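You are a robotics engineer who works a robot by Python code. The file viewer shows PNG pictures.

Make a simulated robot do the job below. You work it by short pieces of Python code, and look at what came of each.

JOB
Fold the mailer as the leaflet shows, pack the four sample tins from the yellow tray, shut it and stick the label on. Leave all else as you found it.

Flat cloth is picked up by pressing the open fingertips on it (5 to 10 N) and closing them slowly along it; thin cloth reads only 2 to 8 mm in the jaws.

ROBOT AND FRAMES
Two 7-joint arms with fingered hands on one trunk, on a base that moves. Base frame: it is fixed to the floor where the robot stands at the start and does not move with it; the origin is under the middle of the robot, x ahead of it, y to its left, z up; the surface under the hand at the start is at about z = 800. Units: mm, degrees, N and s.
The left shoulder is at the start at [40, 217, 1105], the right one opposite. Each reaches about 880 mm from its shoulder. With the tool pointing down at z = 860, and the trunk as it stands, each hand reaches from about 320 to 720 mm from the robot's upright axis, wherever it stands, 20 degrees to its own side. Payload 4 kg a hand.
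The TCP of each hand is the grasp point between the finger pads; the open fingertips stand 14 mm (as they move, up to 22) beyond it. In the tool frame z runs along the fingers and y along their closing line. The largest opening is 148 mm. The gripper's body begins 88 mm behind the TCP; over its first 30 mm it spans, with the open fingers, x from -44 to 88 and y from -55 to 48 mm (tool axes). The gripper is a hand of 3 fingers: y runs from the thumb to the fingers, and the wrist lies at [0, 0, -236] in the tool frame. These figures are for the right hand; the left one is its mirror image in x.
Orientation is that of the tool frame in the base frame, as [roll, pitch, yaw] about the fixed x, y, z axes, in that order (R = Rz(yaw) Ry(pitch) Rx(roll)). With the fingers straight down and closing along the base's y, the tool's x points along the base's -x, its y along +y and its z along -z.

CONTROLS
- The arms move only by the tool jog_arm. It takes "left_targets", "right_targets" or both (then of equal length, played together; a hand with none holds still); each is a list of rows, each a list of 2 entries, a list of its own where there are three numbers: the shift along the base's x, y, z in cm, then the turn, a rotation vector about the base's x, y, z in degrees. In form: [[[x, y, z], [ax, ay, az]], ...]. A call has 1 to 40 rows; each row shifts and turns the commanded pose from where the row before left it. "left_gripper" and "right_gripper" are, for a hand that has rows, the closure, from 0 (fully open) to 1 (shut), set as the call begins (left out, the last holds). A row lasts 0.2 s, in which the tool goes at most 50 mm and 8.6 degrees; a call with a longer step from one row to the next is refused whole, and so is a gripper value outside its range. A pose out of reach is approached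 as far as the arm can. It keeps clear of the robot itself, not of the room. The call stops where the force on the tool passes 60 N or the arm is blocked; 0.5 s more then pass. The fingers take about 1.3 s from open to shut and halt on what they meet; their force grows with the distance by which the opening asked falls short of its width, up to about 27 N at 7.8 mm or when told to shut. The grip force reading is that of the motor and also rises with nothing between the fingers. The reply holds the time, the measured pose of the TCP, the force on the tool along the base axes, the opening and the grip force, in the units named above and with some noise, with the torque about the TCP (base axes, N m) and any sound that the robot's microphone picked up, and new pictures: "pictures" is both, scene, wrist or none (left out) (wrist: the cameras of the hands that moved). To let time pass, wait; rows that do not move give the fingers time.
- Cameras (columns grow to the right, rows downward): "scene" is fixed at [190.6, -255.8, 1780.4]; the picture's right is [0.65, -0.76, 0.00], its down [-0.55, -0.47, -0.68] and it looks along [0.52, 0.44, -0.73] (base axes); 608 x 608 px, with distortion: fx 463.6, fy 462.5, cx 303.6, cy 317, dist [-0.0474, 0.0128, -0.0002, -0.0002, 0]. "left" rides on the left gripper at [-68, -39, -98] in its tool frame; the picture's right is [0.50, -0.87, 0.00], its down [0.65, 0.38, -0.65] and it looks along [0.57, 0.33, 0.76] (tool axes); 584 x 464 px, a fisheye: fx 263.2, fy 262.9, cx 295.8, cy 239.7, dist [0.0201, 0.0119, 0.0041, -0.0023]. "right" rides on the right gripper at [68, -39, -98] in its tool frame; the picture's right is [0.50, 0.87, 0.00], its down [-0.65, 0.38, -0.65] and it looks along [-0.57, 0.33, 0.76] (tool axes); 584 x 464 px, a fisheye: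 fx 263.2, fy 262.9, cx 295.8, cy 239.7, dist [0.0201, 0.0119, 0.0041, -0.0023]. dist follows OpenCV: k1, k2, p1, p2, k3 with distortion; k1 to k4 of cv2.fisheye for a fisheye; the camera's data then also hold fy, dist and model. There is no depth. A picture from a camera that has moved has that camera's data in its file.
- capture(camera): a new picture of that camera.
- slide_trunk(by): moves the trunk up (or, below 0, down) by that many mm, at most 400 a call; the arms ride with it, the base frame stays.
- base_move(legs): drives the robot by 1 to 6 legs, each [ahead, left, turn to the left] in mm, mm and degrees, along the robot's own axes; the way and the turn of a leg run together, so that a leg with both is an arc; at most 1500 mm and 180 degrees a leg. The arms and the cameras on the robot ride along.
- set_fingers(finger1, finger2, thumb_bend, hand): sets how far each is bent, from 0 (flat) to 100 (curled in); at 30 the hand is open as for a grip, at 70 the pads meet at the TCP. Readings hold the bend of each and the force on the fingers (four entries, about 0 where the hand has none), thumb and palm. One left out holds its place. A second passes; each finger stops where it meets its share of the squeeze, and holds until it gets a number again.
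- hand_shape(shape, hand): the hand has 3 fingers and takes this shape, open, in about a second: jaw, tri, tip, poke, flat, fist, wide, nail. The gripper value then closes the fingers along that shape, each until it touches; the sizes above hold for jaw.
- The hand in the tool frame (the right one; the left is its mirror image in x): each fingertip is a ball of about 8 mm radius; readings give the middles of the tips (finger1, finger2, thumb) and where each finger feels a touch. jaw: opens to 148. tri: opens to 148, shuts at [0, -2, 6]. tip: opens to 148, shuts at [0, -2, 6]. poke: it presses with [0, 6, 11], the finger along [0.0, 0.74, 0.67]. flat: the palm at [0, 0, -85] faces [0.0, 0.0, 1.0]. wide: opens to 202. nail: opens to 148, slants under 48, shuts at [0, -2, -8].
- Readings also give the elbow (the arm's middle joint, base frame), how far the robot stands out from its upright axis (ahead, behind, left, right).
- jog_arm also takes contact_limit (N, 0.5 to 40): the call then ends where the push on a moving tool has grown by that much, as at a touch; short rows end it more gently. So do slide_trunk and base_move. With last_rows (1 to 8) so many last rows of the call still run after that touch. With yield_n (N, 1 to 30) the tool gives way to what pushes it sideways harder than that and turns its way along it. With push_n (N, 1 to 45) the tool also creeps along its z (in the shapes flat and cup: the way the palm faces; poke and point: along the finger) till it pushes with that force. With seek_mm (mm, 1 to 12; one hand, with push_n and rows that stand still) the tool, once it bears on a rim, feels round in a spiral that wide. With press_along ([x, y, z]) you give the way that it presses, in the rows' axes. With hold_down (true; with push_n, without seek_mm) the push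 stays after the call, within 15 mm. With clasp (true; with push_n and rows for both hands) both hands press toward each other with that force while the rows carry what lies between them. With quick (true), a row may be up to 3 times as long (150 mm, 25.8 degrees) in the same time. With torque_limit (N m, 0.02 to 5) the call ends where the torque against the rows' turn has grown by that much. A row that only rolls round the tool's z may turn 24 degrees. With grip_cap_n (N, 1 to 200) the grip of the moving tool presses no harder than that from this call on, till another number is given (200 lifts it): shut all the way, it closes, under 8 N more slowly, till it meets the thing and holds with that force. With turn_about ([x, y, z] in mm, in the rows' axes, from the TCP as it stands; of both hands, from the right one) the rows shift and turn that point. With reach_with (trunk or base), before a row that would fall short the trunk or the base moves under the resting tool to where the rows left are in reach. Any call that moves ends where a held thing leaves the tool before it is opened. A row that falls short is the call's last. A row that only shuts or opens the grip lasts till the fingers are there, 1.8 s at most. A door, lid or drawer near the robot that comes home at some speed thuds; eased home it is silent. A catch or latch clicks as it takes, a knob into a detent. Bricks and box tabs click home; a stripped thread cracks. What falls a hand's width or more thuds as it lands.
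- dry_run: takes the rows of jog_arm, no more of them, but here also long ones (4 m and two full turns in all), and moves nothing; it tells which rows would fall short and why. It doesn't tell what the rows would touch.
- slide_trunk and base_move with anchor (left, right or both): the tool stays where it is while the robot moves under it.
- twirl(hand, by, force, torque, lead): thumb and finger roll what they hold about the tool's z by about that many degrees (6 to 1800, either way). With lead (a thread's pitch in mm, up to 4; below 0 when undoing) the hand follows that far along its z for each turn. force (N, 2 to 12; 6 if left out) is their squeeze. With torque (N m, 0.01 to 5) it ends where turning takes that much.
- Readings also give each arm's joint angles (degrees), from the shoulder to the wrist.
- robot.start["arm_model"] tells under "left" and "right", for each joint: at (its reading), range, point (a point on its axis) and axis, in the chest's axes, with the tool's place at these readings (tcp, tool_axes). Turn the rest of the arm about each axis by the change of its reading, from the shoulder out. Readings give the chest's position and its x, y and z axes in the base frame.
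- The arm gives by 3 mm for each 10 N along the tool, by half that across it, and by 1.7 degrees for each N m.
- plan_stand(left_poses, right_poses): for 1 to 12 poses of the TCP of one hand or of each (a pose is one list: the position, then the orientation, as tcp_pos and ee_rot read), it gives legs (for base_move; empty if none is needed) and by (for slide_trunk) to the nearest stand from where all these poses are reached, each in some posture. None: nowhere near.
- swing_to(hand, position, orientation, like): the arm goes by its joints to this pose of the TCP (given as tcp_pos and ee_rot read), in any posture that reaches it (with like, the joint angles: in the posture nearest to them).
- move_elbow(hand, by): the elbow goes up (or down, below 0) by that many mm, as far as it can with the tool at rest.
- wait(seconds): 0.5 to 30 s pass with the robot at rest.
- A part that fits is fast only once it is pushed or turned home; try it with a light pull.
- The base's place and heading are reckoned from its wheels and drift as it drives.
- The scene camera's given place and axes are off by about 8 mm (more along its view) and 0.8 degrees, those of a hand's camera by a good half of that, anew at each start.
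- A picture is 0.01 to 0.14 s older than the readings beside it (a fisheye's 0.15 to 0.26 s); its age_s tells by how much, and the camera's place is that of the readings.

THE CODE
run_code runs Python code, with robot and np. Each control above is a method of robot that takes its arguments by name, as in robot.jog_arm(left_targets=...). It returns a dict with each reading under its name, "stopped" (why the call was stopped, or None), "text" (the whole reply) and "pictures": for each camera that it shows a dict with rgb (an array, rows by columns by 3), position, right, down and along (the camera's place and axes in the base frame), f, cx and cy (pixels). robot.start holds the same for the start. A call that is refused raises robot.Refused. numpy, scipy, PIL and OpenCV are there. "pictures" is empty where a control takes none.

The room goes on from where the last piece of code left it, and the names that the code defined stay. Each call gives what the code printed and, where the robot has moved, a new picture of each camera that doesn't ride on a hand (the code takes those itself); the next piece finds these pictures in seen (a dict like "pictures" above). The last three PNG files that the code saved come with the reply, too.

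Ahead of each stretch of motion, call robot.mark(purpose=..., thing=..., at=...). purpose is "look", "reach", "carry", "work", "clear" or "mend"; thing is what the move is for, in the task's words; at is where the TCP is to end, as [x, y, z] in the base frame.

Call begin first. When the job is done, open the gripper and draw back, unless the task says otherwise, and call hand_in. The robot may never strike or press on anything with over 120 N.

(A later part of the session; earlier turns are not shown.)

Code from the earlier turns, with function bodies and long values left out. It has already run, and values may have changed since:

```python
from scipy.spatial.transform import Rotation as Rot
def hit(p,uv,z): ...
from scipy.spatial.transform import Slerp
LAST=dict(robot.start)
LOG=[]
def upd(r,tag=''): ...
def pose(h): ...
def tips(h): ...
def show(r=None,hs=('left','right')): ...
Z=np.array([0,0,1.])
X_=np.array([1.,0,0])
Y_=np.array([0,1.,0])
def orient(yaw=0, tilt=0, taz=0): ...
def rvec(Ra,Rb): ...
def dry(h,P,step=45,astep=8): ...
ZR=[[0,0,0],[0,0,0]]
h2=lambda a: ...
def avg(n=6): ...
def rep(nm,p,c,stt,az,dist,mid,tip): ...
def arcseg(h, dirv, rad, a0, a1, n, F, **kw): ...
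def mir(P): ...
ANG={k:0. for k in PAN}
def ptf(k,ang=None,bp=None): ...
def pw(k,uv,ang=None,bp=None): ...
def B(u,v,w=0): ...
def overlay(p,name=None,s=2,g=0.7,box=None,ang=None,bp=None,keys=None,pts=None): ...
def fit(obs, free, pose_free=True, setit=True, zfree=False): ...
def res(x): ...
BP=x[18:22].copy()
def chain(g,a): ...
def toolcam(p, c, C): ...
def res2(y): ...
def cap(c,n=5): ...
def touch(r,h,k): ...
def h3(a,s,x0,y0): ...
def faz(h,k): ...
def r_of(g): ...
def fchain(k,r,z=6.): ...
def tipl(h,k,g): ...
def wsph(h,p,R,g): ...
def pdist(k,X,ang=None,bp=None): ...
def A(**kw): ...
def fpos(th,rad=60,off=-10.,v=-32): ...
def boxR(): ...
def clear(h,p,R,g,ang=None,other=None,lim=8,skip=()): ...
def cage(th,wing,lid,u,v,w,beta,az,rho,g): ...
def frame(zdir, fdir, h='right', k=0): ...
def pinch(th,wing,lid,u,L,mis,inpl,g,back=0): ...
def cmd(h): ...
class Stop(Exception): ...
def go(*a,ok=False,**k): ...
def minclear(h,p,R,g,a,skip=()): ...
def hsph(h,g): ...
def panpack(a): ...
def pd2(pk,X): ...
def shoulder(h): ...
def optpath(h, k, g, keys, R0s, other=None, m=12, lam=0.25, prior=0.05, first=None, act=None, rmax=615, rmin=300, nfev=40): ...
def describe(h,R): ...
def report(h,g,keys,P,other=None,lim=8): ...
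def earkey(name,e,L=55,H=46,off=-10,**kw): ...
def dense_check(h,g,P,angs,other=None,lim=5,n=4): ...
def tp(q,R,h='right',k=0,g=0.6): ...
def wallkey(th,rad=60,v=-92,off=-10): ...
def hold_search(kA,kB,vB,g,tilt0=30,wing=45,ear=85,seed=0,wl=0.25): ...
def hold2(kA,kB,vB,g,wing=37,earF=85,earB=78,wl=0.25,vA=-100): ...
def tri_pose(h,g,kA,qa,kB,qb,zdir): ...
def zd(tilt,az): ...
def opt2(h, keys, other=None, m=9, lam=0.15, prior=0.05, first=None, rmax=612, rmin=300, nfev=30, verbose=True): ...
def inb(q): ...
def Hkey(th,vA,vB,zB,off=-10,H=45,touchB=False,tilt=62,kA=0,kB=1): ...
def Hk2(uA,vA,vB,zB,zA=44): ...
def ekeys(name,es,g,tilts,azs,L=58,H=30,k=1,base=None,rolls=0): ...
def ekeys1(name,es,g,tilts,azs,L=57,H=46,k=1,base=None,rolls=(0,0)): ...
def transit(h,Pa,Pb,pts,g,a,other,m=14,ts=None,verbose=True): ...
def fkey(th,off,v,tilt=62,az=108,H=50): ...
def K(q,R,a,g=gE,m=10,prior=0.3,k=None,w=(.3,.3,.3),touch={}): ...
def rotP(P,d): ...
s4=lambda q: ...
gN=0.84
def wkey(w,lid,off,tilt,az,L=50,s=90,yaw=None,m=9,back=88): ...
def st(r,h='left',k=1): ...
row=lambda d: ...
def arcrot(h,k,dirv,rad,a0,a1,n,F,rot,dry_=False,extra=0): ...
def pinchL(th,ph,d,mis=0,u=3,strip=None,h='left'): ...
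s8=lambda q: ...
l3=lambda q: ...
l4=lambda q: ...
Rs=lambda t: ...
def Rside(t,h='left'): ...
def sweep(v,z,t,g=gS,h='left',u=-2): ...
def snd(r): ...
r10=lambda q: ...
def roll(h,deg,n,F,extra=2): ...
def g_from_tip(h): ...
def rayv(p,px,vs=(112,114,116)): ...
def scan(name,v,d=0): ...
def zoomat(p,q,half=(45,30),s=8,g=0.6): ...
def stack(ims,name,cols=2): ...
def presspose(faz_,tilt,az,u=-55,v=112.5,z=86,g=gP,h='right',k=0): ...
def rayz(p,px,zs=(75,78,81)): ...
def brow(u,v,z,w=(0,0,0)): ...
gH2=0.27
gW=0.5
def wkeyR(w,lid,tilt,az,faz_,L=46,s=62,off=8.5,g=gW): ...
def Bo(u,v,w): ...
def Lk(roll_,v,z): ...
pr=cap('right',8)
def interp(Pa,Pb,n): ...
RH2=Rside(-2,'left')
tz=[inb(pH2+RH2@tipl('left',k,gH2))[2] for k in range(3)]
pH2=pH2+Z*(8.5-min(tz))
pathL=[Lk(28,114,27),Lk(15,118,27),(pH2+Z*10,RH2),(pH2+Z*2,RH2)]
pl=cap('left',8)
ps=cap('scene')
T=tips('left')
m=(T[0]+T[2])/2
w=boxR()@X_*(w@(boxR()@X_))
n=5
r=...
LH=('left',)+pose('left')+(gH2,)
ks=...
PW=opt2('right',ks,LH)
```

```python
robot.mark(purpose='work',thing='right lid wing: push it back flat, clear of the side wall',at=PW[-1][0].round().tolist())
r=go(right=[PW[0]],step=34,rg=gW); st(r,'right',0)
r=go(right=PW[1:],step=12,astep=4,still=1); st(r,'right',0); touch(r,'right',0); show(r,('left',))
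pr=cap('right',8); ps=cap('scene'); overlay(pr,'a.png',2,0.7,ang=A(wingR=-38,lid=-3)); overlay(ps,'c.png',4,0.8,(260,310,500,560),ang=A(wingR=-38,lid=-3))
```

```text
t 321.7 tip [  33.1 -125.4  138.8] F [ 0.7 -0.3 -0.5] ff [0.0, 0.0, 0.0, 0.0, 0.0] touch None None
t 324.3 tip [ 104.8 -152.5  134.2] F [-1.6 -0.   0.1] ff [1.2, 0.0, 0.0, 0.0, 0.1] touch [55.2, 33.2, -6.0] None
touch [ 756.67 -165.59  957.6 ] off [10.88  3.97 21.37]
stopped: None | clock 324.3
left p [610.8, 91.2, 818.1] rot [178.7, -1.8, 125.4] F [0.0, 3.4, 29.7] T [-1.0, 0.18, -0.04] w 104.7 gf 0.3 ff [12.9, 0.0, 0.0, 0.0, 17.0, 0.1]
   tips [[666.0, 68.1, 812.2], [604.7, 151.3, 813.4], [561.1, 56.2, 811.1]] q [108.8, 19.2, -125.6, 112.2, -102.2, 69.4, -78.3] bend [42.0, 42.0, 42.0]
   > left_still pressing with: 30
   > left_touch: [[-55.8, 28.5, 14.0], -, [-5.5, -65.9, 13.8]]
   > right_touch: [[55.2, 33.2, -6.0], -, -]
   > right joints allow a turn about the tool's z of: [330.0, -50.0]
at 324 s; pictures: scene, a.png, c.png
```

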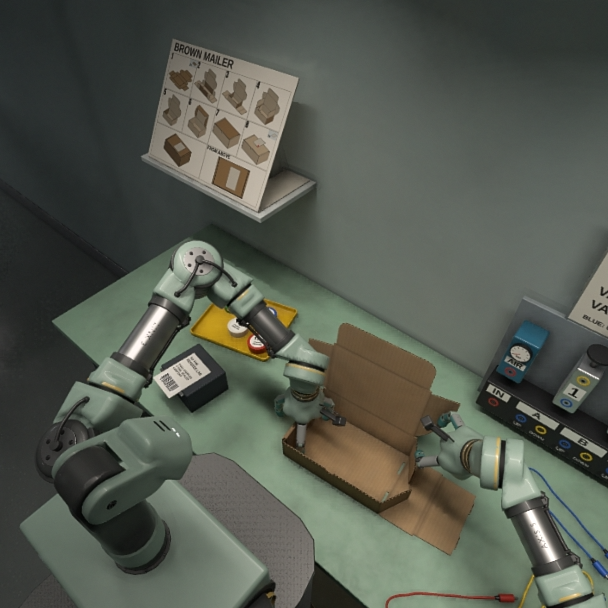

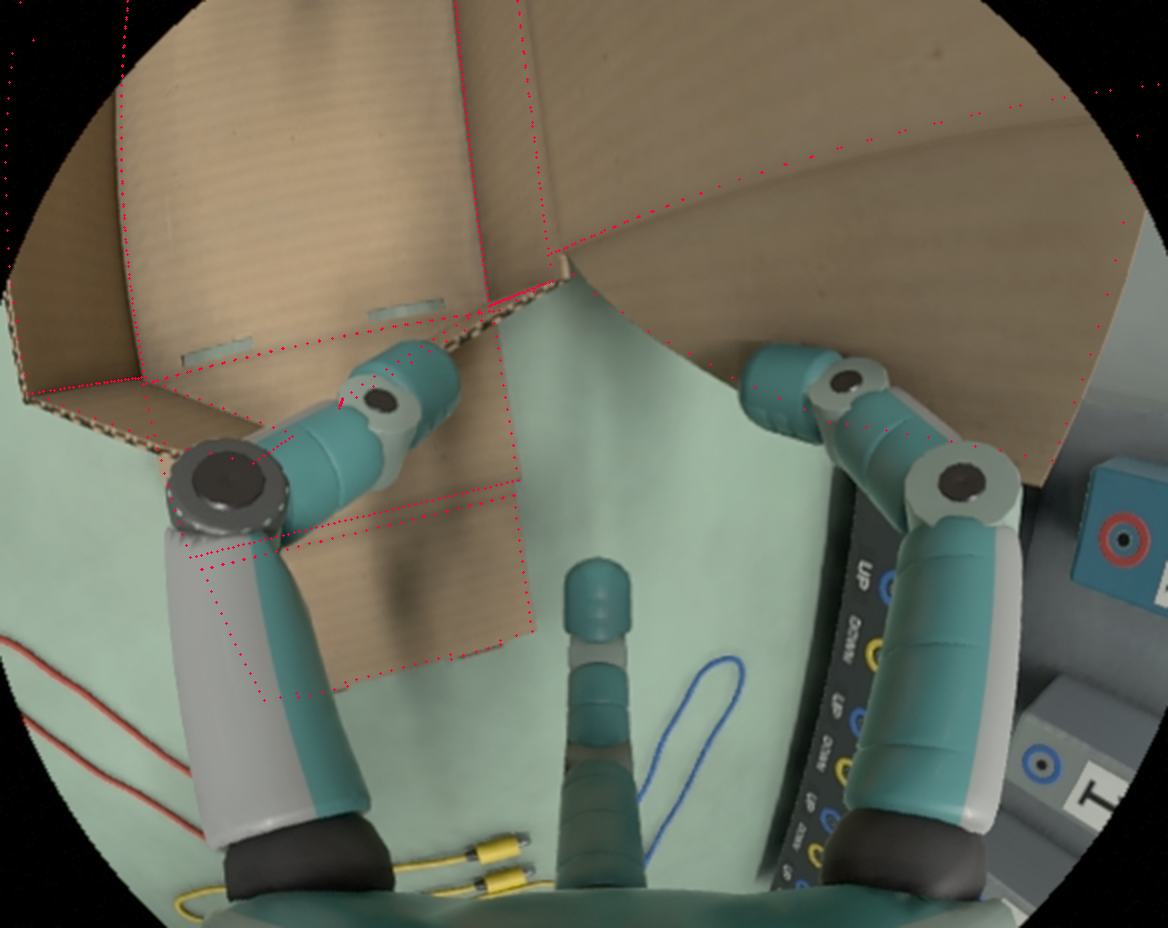

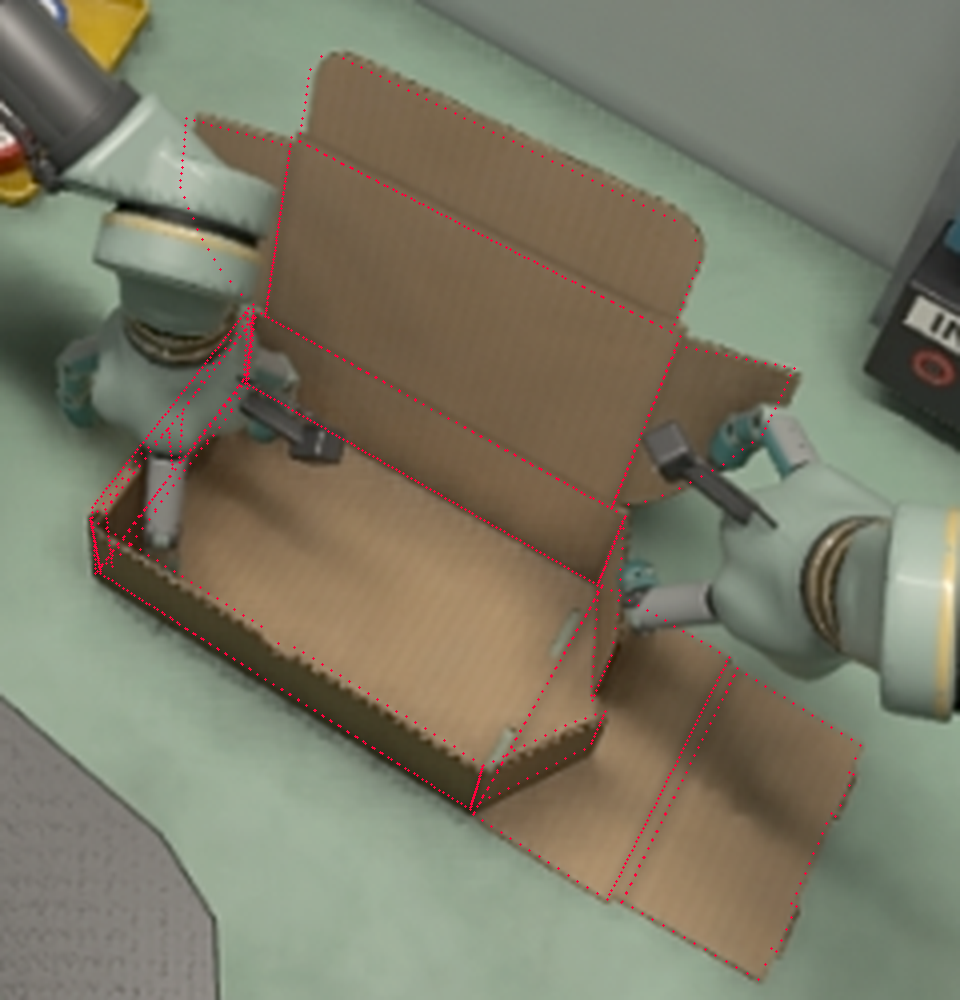

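```python
obs=[(pr,'wingR',(272,-175),h2((1042,487))),(pr,'wingR',(153,-109.5),h2((570,254))),(pr,'back',(149,-117.5),h2((568,280))),(pr,'front',(-149,-117.5),h2((27,400))),(pr,'base',(-75.5,-117.5),h2((141,380))),(pr,'base',(75.5,-117.5),h2((488,303))),(pr,'inR',(70.2,-275),h2((533,631))),
(ps,'wingR',(272,-175),h3((800,374),4,260,310)),(ps,'lid',(300,-109.5),h3((682,328),4,260,310)),(ps,'inR',(-70.2,-275),h3((760,979),4,260,310)),(ps,'inR',(70.2,-275),h3((861,747),4,260,310)),(ps,'wingL',(272,175),h3((194,117),4,260,310))]
ANG['wingR']=-38; fit(obs,['wingR','lid','back','front'])
def earpose(v,g,z=50,u=-1,t=0):
    R=Rside(t,'right'); m=(tipl('right',0,g)+tipl('right',2,g))/2
    return (B(u,v,z)-R@m,R)
def ear_angle(P,g,k,a0=40):
    S,N=wsph('right',*P,g); last=None
    for e in np.arange(178,a0,-1.):
        d=pdist(k,S[:,:3],A(**{k:e}))-S[:,3]
        if d.min()<0: return e+1,N[d.argmin()]
    return None
a1=A(wingR=0,back=87,lid=0)
P=earpose(-170,0.72); print([inb(P[0]+P[1]@tipl('right',k,0.72)).round() for k in range(3)])
for v,g in [(-170,.72),(-150,.72),(-125,.72),(-105,.72),(-92,.66),(-85,.58),(-80,.5),(-76,.45),(-72,.42),(-72,.38)]:
    P=earpose(v,g); print(v,g,ear_angle(P,g,'earFR'),ear_angle(P,g,'earBR'),clear('right',*P,g,a1,LH,10,skip=('earFR','earBR')))
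```

```text
BP [624.74 -28.81   6.05 802.  ] {'wingR': np.float64(-29.2), 'lid': np.float64(2.3), 'back': np.float64(82.0), 'front': np.float64(83.7)} res [2.  0.9 0.4 0.2 1.1 1.5 0.3 0.6 0.7 0.3 0.5 0.9]
[array([ -13., -148.,   50.]), array([  36., -148.,   50.]), array([  11., -192.,   50.])]
-170 0.72 (np.float64(79.0), 'f0m') (np.float64(74.0), 'f1m') []
-150 0.72 (np.float64(100.0), 'f0m') (np.float64(107.0), 'f1m') []
-125 0.72 (np.float64(123.0), 'f0m') (np.float64(141.0), 'f1m') []
-105 0.72 (np.float64(136.0), 'f0m') (np.float64(153.0), 'f1m') []
-92 0.66 (np.float64(141.0), 'f0m') (np.float64(161.0), 'f1m') ['lid/f1p 6']
-85 0.58 None (np.float64(167.0), 'f1d') ['back/f1m 8', 'lid/f1p 1']
-80 0.5 None (np.float64(171.0), 'f1d') ['back/f1m 3', 'lid/f1p -4']
-76 0.45 None (np.float64(170.0), 'f1T') ['back/f1m -0', 'lid/f1p -6']
-72 0.42 None (np.float64(107.0), 'f2T') ['back/f1m -2', 'lid/f1p -8']
-72 0.38 None (np.float64(105.0), 'f2T') ['back/f1m -4', 'lid/f1p -10']
at 324 s; pictures: none, as the robot has not moved
```

```python
def Rside(t,h='left'):
    az=(90 if h=='left' else 270)+BP[2]; return orient(az-(150 if h=='left' else 30),t,az)
r=upd(robot.jog_arm(right_targets=[brow(3.5,2,0)]*2+[ZR]*8)); st(r,'right',0)
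pr=cap('right',8); overlay(pr,'a.png',2,0.7,ang=A(wingR=-38))
a1=A(wingR=0,back=86,lid=1,front=84)
P=earpose(-170,0.72); print([inb(P[0]+P[1]@tipl('right',k,0.72)).round() for k in range(3)])
ANG0=dict(ANG); ANG.update(a1)
for v,g in [(-175,.72),(-170,.72),(-150,.72),(-125,.72),(-105,.72),(-92,.66),(-85,.58),(-80,.5),(-76,.45),(-72,.42),(-72,.38)]:
    P=earpose(v,g); print(v,g,ear_angle(P,g,'earFR'),ear_angle(P,g,'earBR'),clear('right',*P,g,a1,LH,10,skip=('earFR','earBR')))
ANG.update(ANG0)
```

```text
t 326.3 tip [ 112.4 -147.9  135.9] F [-0.9 -0.4 -0.5] ff [1.8, 0.1, 0.1, 0.0, 0.1] touch [48.2, 21.6, 8.4] None
[array([  24., -170.,   50.]), array([  -1., -213.,   50.]), array([ -26., -170.,   50.])]
-175 0.72 (np.float64(51.0), 'f2d') (np.float64(51.0), 'f0d') []
-170 0.72 (np.float64(55.0), 'f2d') (np.float64(54.0), 'f0d') []
-150 0.72 (np.float64(72.0), 'f2m') (np.float64(74.0), 'f0m') []
-125 0.72 (np.float64(103.0), 'f2m') (np.float64(108.0), 'f0m') []
-105 0.72 (np.float64(126.0), 'f2m') (np.float64(132.0), 'f0m') []
-92 0.66 (np.float64(137.0), 'f2m') (np.float64(143.0), 'f0m') []
-85 0.58 (np.float64(143.0), 'f2m') (np.float64(148.0), 'f0m') []
-80 0.5 (np.float64(148.0), 'f2m') (np.float64(153.0), 'f0m') []
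-76 0.45 (np.float64(152.0), 'f2m') (np.float64(157.0), 'f0m') []
-72 0.42 (np.float64(155.0), 'f2m') (np.float64(159.0), 'f0m') ['HAND cam/cam 29']
-72 0.38 (np.float64(156.0), 'f2d') (np.float64(160.0), 'f0m') ['HAND cam/cam 30']
at 326 s; pictures: scene, a.png
```

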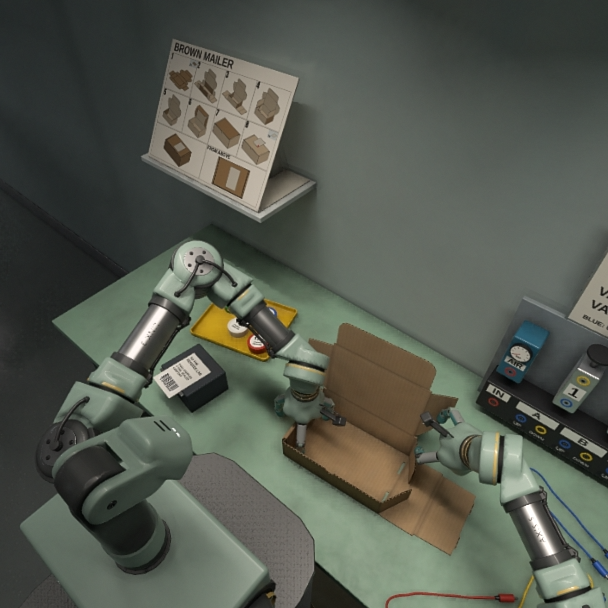

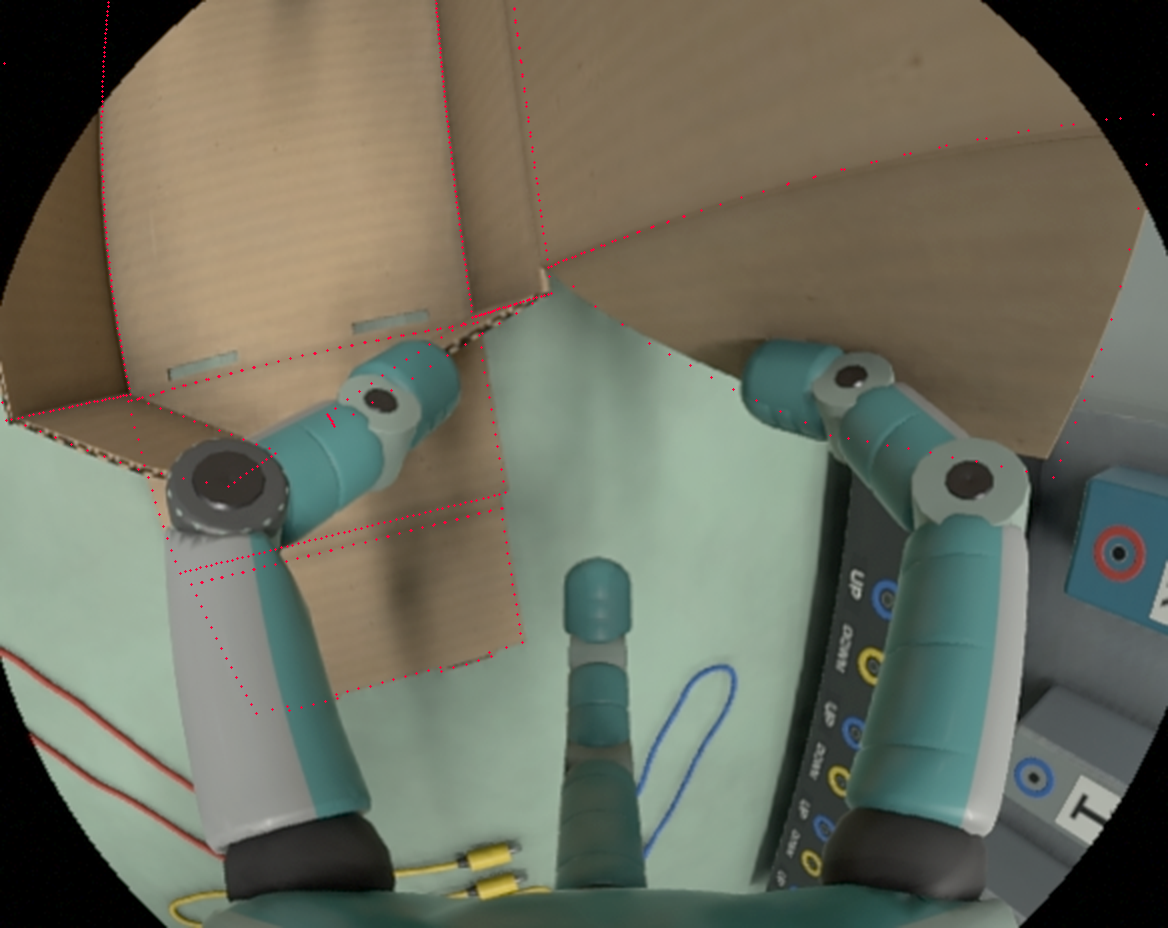

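```python
P0e=earpose(-177,0.72,z=50,u=-3)
KA=tp(B(66,-160,128),orient(35-150,24,235),'right',0,gW)
KB=(P0e[0]+Z*32+boxR()@np.array([6,-3,0]),orient(35-150,7,250))
dense_check('right',[gW,.6,.72,.72],[pose('right'),KA,KB,P0e],[A(wingR=-41),A(wingR=0,back=86,lid=1),A(wingR=0,back=86,lid=1),A(wingR=0,back=86,lid=1)],LH,10)
print(dry('right',[KA,KB,P0e,earpose(-72,.4,u=-3)]))
robot.mark(purpose='reach',thing='right ears',at=P0e[0].round().tolist())
r=go(right=[KA,KB,P0e],step=22,astep=6,rg=0.72,still=1); st(r,'right',0)
pr=cap('right',8); ps=cap('scene'); a1=A(wingR=0,back=86,lid=1); overlay(pr,'a.png',2,0.7,ang=a1); overlay(ps,'c.png',4,0.8,(260,310,500,560),ang=a1)
```

```text
{'0:wingR/f0T': 4.0, '0:wingR/f0m': 9.0}
every row is in reach
right fingertips at the last pose, as now bent (base frame): [[669.0, -100.0, 853.0], [637.0, -171.0, 852.0], [592.0, -108.0, 852.0]]
t 328.4 tip [  23.8 -176.8   50.4] F [-0.3 -0.1  0.7] ff [0.1, 0.1, 0.0, 0.1, 0.0] touch None None
at 328 s; pictures: scene, a.png, c.png
```

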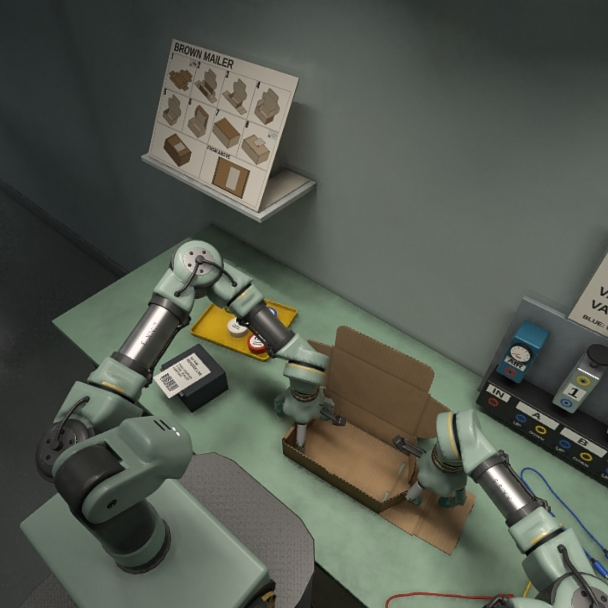

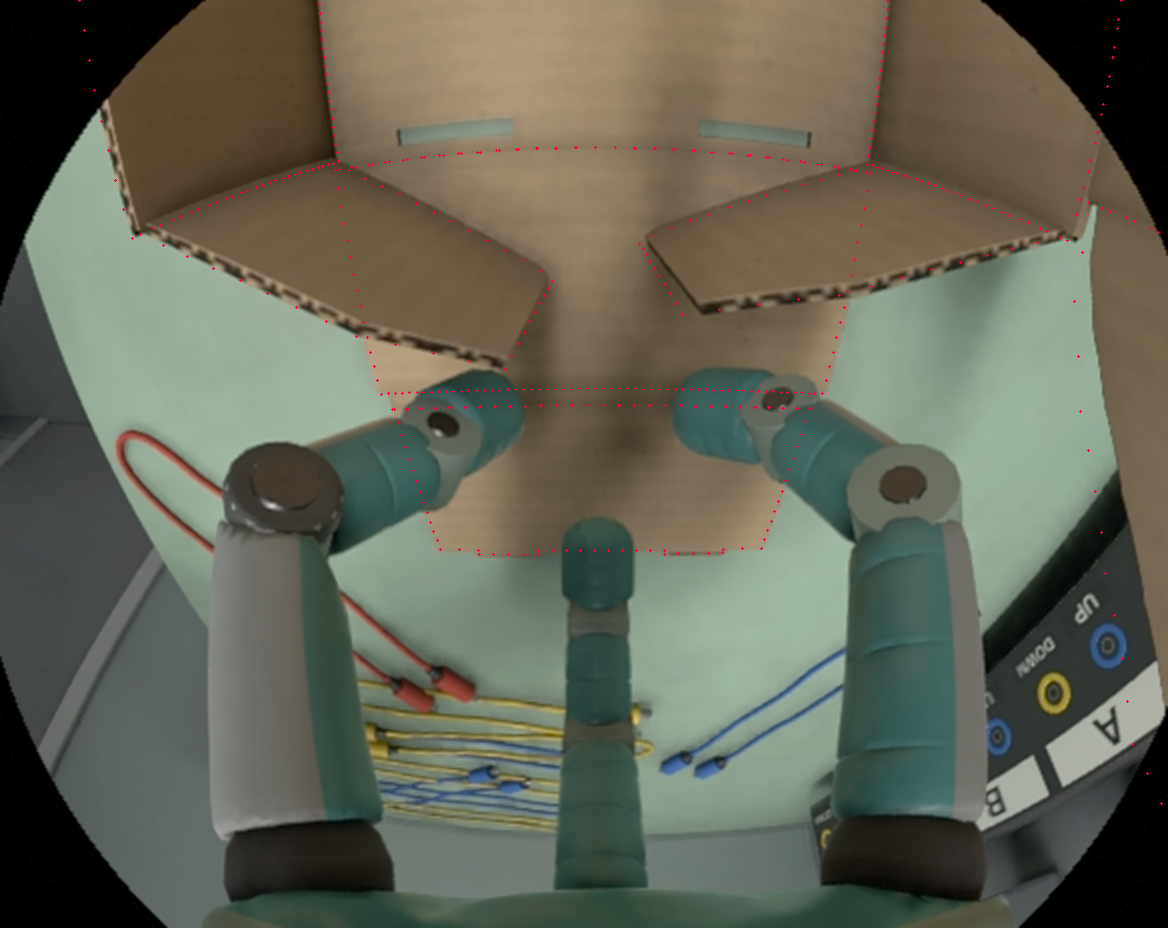

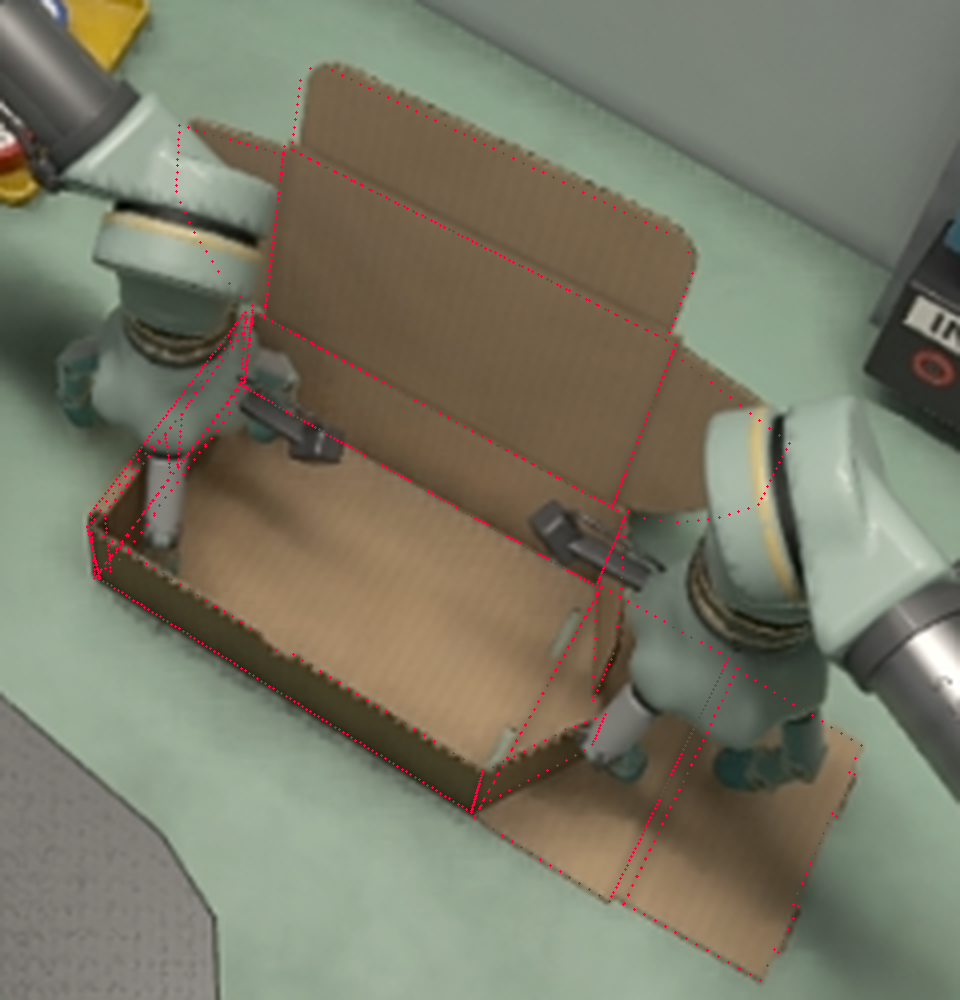

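```python
ANG.update(wingR=-4,back=85,lid=0.5,front=83)
Pe=earpose(-72,0.42,u=-3)
robot.mark(purpose='work',thing='right ears: fold them in past square',at=Pe[0].round().tolist())
P1=earpose(-98,0.72,u=-3); r=go(right=[P1],step=16); print(LAST['right_force'],LAST['right_finger forces'])
r=go(right=[Pe],step=8,rg=0.42,still=2); print(LAST['right_force'],LAST['right_finger forces'])
pr=cap('right',8); ps=cap('scene'); a1=A(earFR=155,earBR=158); overlay(pr,'a.png',2,0.7,ang=a1); overlay(ps,'c.png',4,0.8,(260,310,500,560),ang=a1)
```

```text
[0.2, -1.0, 0.5] [0.5, 0.0, 0.0, 0.0, 0.6, 0.1]
[-0.3, 0.3, 0.3] [0.5, 0.0, 0.0, 0.0, 0.8, 0.1]
at 333 s; pictures: scene, a.png, c.png
```

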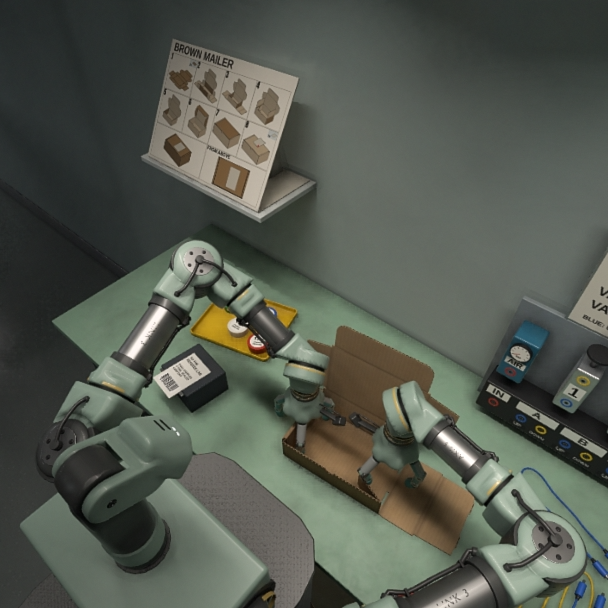

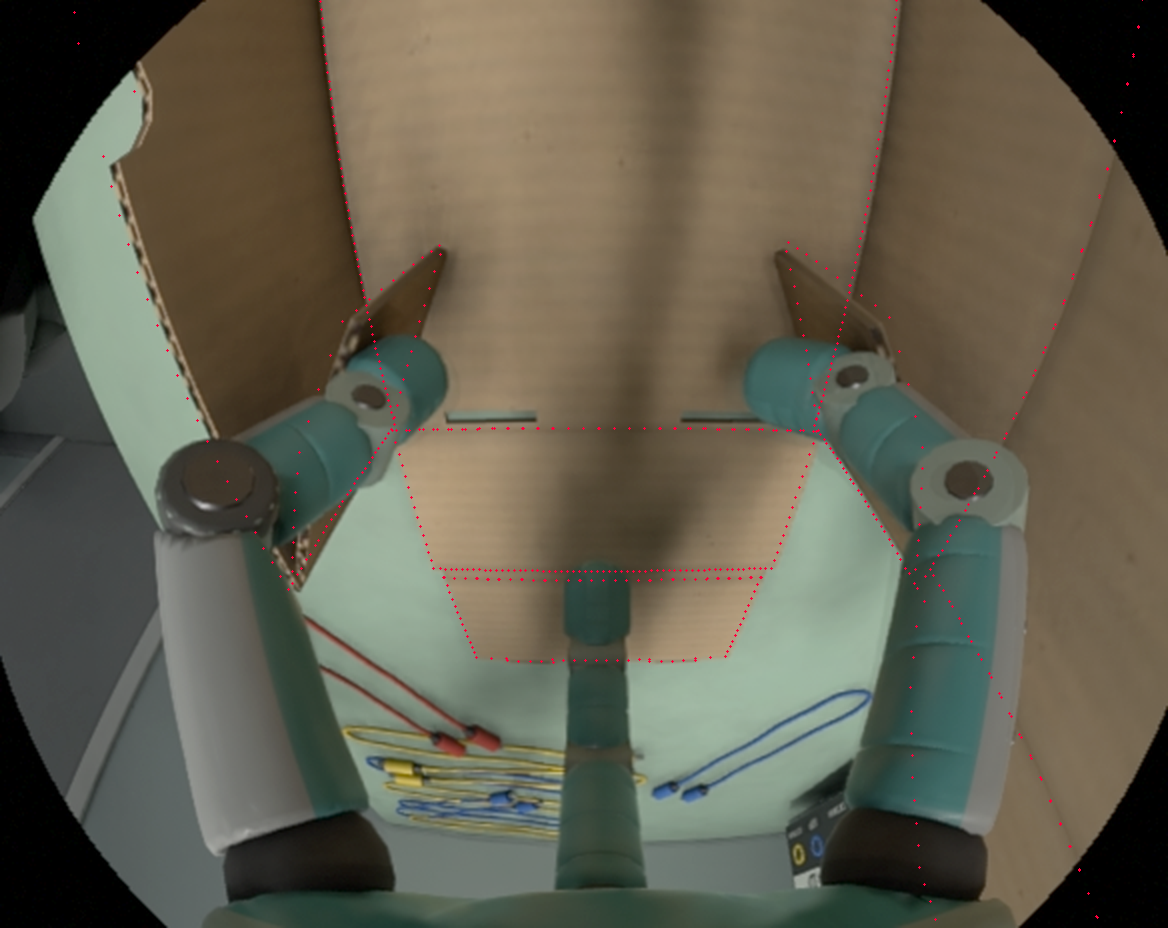

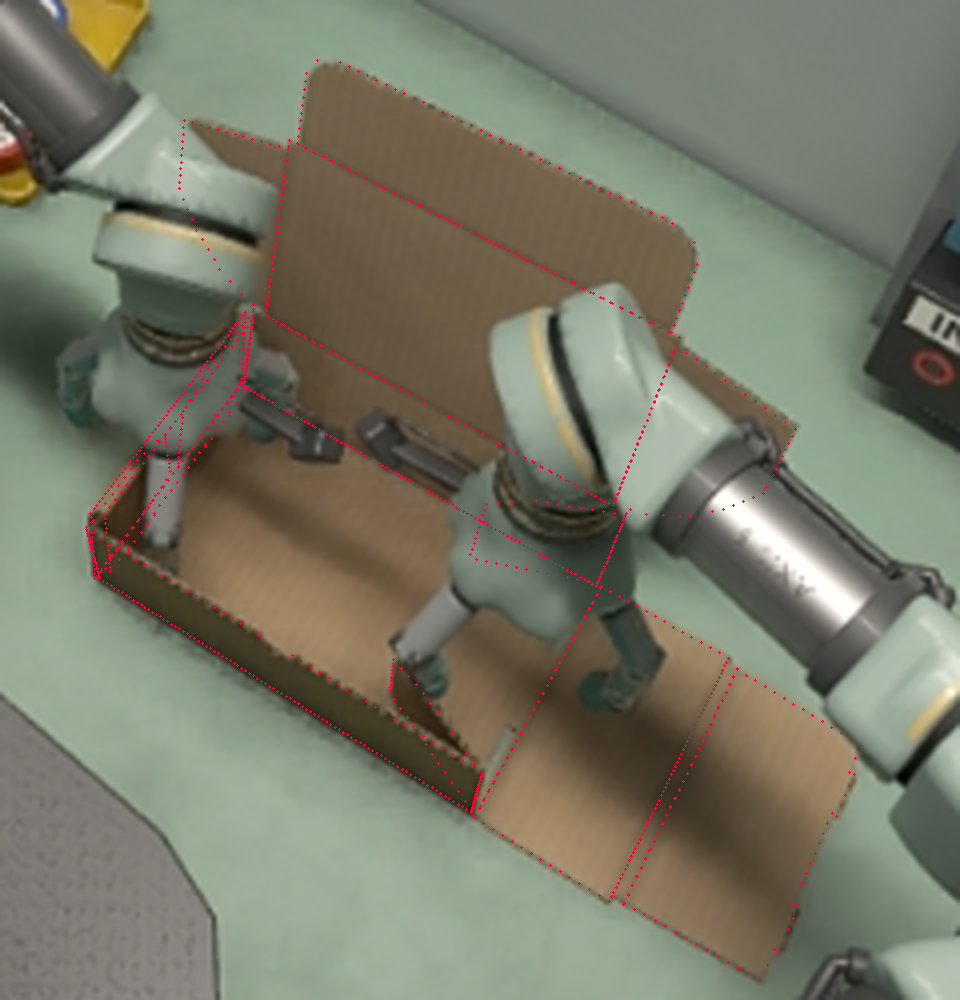

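```python
r=upd(robot.jog_arm(right_targets=[ZR]*11))
for px in [(443,742),(483,738),(346,735),(665,790),(866,695),(310,620),(635,755)]: print(inb(hit(pr,h2(px),804)).round())
RN=Rside(22,'right'); PN=tp(B(0,-288,8.5),RN,'right',1,gN)
path=[earpose(-105,0.6,u=-3),earpose(-150,0.75,u=-3,t=3),tp(B(0,-245,34),Rside(14,'right'),'right',1,gN),(PN[0]+Z*3,RN)]
print(dry('right',path)); dense_check('right',gN,path[1:],A(earFR=90,earBR=90),LH,8)
robot.mark(purpose='reach',thing='free edge of the right side panel',at=PN[0].round().tolist())
r=go(right=path,step=26,rg=gN,still=1); st(r,'right',1)
pr=cap('right',8); ps=cap('scene'); a1=A(earFR=88,earBR=90); overlay(pr,'a.png',2,0.7,ang=a1,pts=[tips('right')[1]]); overlay(ps,'c.png',4,0.8,(260,310,500,560),ang=a1)
```

```text
[-121. -411.    2.]
[ -86. -396.    2.]
[-209. -421.    2.]
[  65. -535.    2.]
[ 191. -345.    2.]
[-162. -245.    2.]
[  29. -428.    2.]
every row is in reach
right fingertips at the last pose, as now bent (base frame): [[692.0, -270.0, 829.0], [657.0, -342.0, 801.0], [608.0, -278.0, 829.0]]
{'1:table/f1T': 6.0}
stopped: stopped in row 5 (right hand): the held thing left the tool; the commanded pose is now the measured one | clock 336.2
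left p [612.1, 91.8, 817.6] rot [178.8, -1.7, 125.5] F [-0.1, 0.3, 29.2] T [-1.08, 0.17, 0.1] w 104.4 gf 0.5 ff [13.7, 0.0, 0.0, 0.1, 16.6, 0.0]
   tips [[666.8, 67.7, 812.4], [605.9, 151.8, 812.8], [561.8, 56.2, 810.8]] q [108.8, 19.2, -125.6, 112.2, -102.3, 69.2, -78.2] bend [42.0, 42.0, 42.0]
right p [637.4, -181.0, 857.6] rot [-178.4, -2.4, 65.7] F [-0.1, -0.2, -1.1] T [-0.06, -0.02, 0.02] w 14.7 gf 25.1 ff [0.0, 0.0, 0.0, 0.0, 0.0, 0.1]
   tips [[641.6, -177.6, 858.3], [636.5, -187.0, 857.7], [630.4, -177.4, 857.2]] q [88.4, 42.7, -90.3, 111.6, -123.2, 104.7, -119.8] bend [73.0, 73.0, 66.0]
   > left_still pressing with: 30
   > left_touch: [[-55.5, 28.7, 13.8], -, [-4.3, -66.4, 13.5]]
   > right joints allow a turn about the tool's z of: [320.0, -60.0]
   > stopped in row 5 (right hand): the held thing left the tool; the commanded pose is now the measured one
Traceback (most recent call last):
  File "code180", line 7, in <module>
    r=go(right=path,step=26,rg=gN,still=1); st(r,'right',1)
  File "code56", line 6, in go
    if r['stopped'] and not ok: show(r); raise Stop(r['stopped'])
                                         ^^^^^^^^^^^^^^^^^^^^^^^^
Stop: stopped in row 5 (right hand): the held thing left the tool; the commanded pose is now the measured one
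at 336 s; pictures: scene
```

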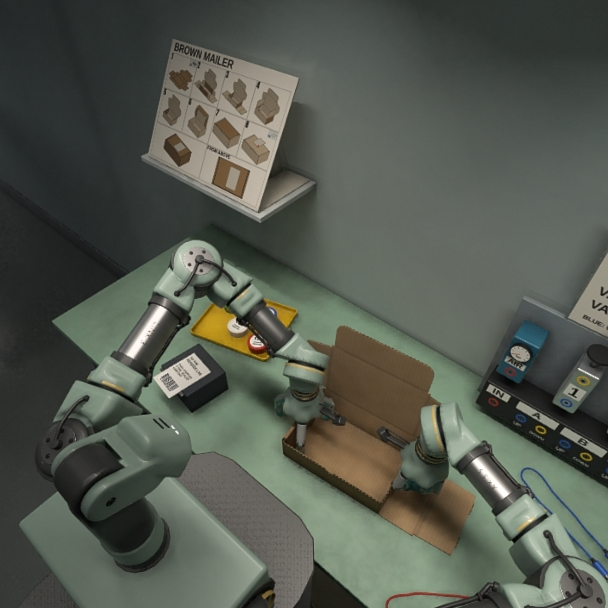

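```python
path=[tp(B(0,-245,34),Rside(14,'right'),'right',1,gN),(PN[0]+Z*3,RN)]
r=go(right=path,step=28,rg=gN,still=1); st(r,'right',1); print(LAST['right_bend'],LAST['right_fingertips'],tipl('right',1,gN))
pr=cap('right',8); ps=cap('scene'); a1=A(earFR=88,earBR=90); overlay(pr,'a.png',2,0.7,ang=a1,pts=[tips('right')[1]]); overlay(ps,'c.png',4,0.8,(260,310,500,560),ang=a1)
```

```text
t 338.9 tip [   0.1 -287.9    9. ] F [-0.3  0.2  0.2] ff [0.0, 0.1, 0.0, 0.0, 0.0] touch None None
[64.0, 64.0, 64.0] [[17.1, 10.3, 5.9], [-17.0, 9.9, 6.2], [-0.6, -19.7, 5.8]] [-17.18   9.92   6.  ]
at 339 s; pictures: scene, a.png, c.png
```

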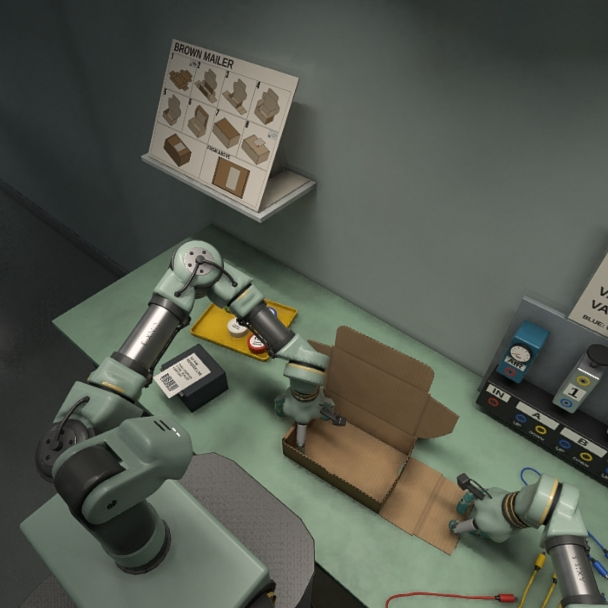

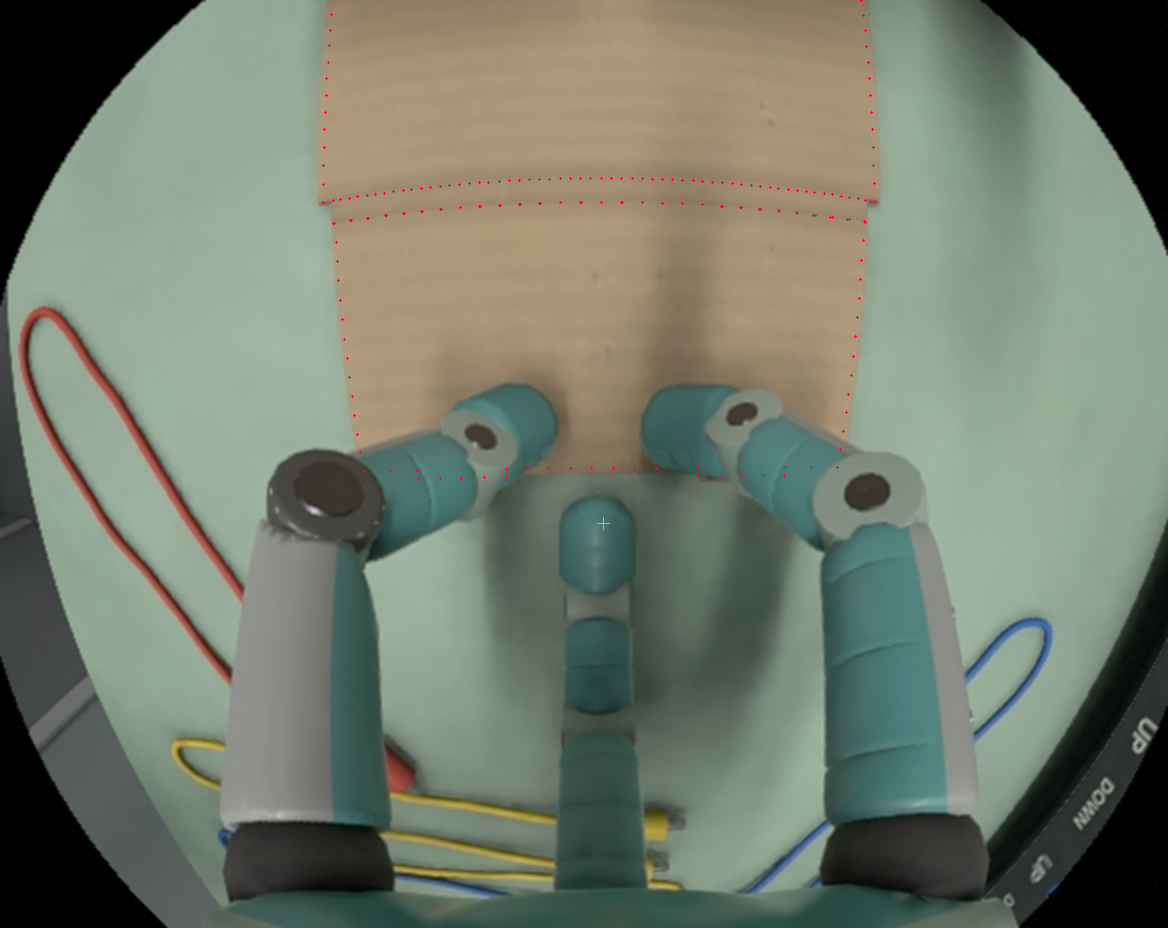

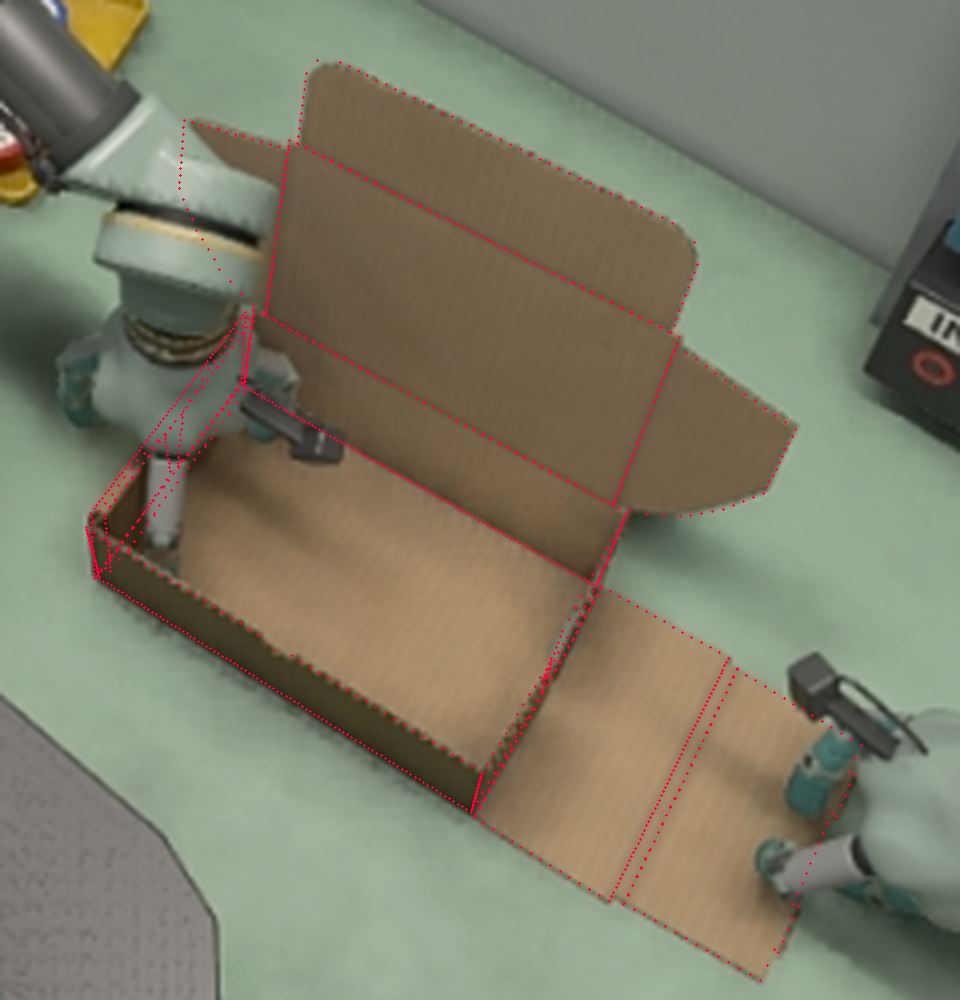

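```python
ANG.update(earFR=88,earBR=90)
robot.mark(purpose='work',thing='right inner wall: lift it by its edge',at=(pose('right')[0]+[-7,65,75]).round().tolist())
r=upd(robot.jog_arm(right_targets=[ZR]*2+[brow(0,1.6,0)]*6+[ZR]*2,push_n=3.5,press_along=[0,0,-1])); st(r,'right',1); print(boxR().T@np.array(r['right_mean force']),LAST['right_fingertips'][1]); touch(r,'right',1)
for t,q in LOG:
    if q.get('clock') and 225<q['clock']<262: print(q['clock'],q['left_force'],q['left_finger forces'][:2],q['left_tcp_pos'])
```

```text
t 341.5 tip [   0.2 -281.8    6. ] F [-0.3 -5.4  5.5] ff [0.1, 8.7, 0.0, 0.0, 0.0] touch [-17.0, 9.4, 14.5] None
[-0.47 -5.32  6.73] [-18.4, 10.6, 6.9]
touch [ 653.93 -304.63  801.6 ] off [-0.77  4.41 -6.41]
225.5 [-7.2, -2.8, 1.1] [0.1, 0.0] [574.0, 16.9, 839.3]
226.9 [0.4, -0.9, -0.4] [0.0, 0.0] [564.0, 17.4, 899.9]
229.5 [0.1, -0.2, 0.2] [0.0, 0.0] [660.2, 84.1, 964.5]
231.5 [-0.7, -1.0, 0.2] [0.0, 0.2] [659.9, 84.1, 964.6]
237.6 [-0.3, 0.2, 0.3] [0.0, 1.3] [712.0, 128.8, 957.3]
239.2 [-0.1, 0.7, -1.1] [0.0, 1.0] [711.5, 128.5, 956.8]
243.3 [-0.6, -0.4, 0.2] [0.0, 0.0] [609.7, 247.0, 831.2]
245.5 [-0.3, 6.7, 6.8] [0.0, 13.0] [610.7, 238.8, 819.6]
247.3 [0.9, 9.3, 1.1] [0.1, 12.5] [611.5, 234.2, 844.8]
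249.2 [-0.3, 3.7, 2.2] [0.0, 7.4] [611.6, 212.6, 873.2]
251.5 [0.7, 2.6, 1.9] [0.0, 5.6] [612.1, 177.3, 885.6]
253.1 [-0.7, 1.4, 1.1] [0.1, 3.7] [612.0, 176.9, 885.4]
256.0 [0.0, -0.7, -0.4] [0.0, 0.0] [611.6, 255.4, 872.7]
257.5 [0.5, 0.1, 0.6] [0.0, 0.0] [616.8, 220.4, 839.2]
259.0 [-0.1, 1.0, 0.4] [1.8, 2.8] [618.1, 226.7, 837.8]
261.6 [0.4, 1.8, -0.6] [0.0, 14.6] [618.6, 154.9, 919.0]
at 341 s; pictures: scene
```

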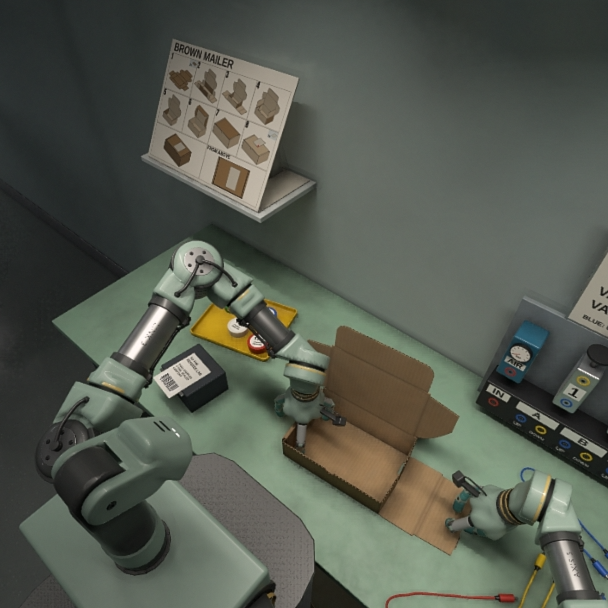

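```python
dv=boxR()@Y_
r=upd(robot.jog_arm(right_targets=[brow(0,1.2,0)]*2+[ZR],push_n=3.5,press_along=[0,0,-1])); st(r,'right',1); touch(r,'right',1)
r=arcseg('right',dv,79,0,20,6,7.5); st(r,'right',1); touch(r,'right',1)
pr=cap('right',6); ps=cap('scene'); a1=A(stripR=4,inR=16); overlay(pr,'a.png',2,0.7,ang=a1,pts=[tips('right')[1]]); overlay(ps,'c.png',4,0.8,(260,310,500,560),ang=a1)
```

```text
t 342.2 tip [  -0.2 -281.8    6.5] F [-1.7 -7.9  6. ] ff [0.0, 8.8, 0.0, 0.0, 0.0] touch [-17.6, 10.1, 14.0] None
touch [ 653.98 -304.66  802.89] off [-0.26  4.42 -5.57]
t 344.0 tip [  -0.5 -278.1   35.6] F [  0.2 -10.5   2.7] ff [0.1, 10.8, 0.0, 0.0, 0.1] touch [-19.5, 7.3, 14.8] None
touch [ 649.93 -301.78  828.28] off [-3.6   3.65 -9.29]
at 344 s; pictures: scene, a.png, c.png
```

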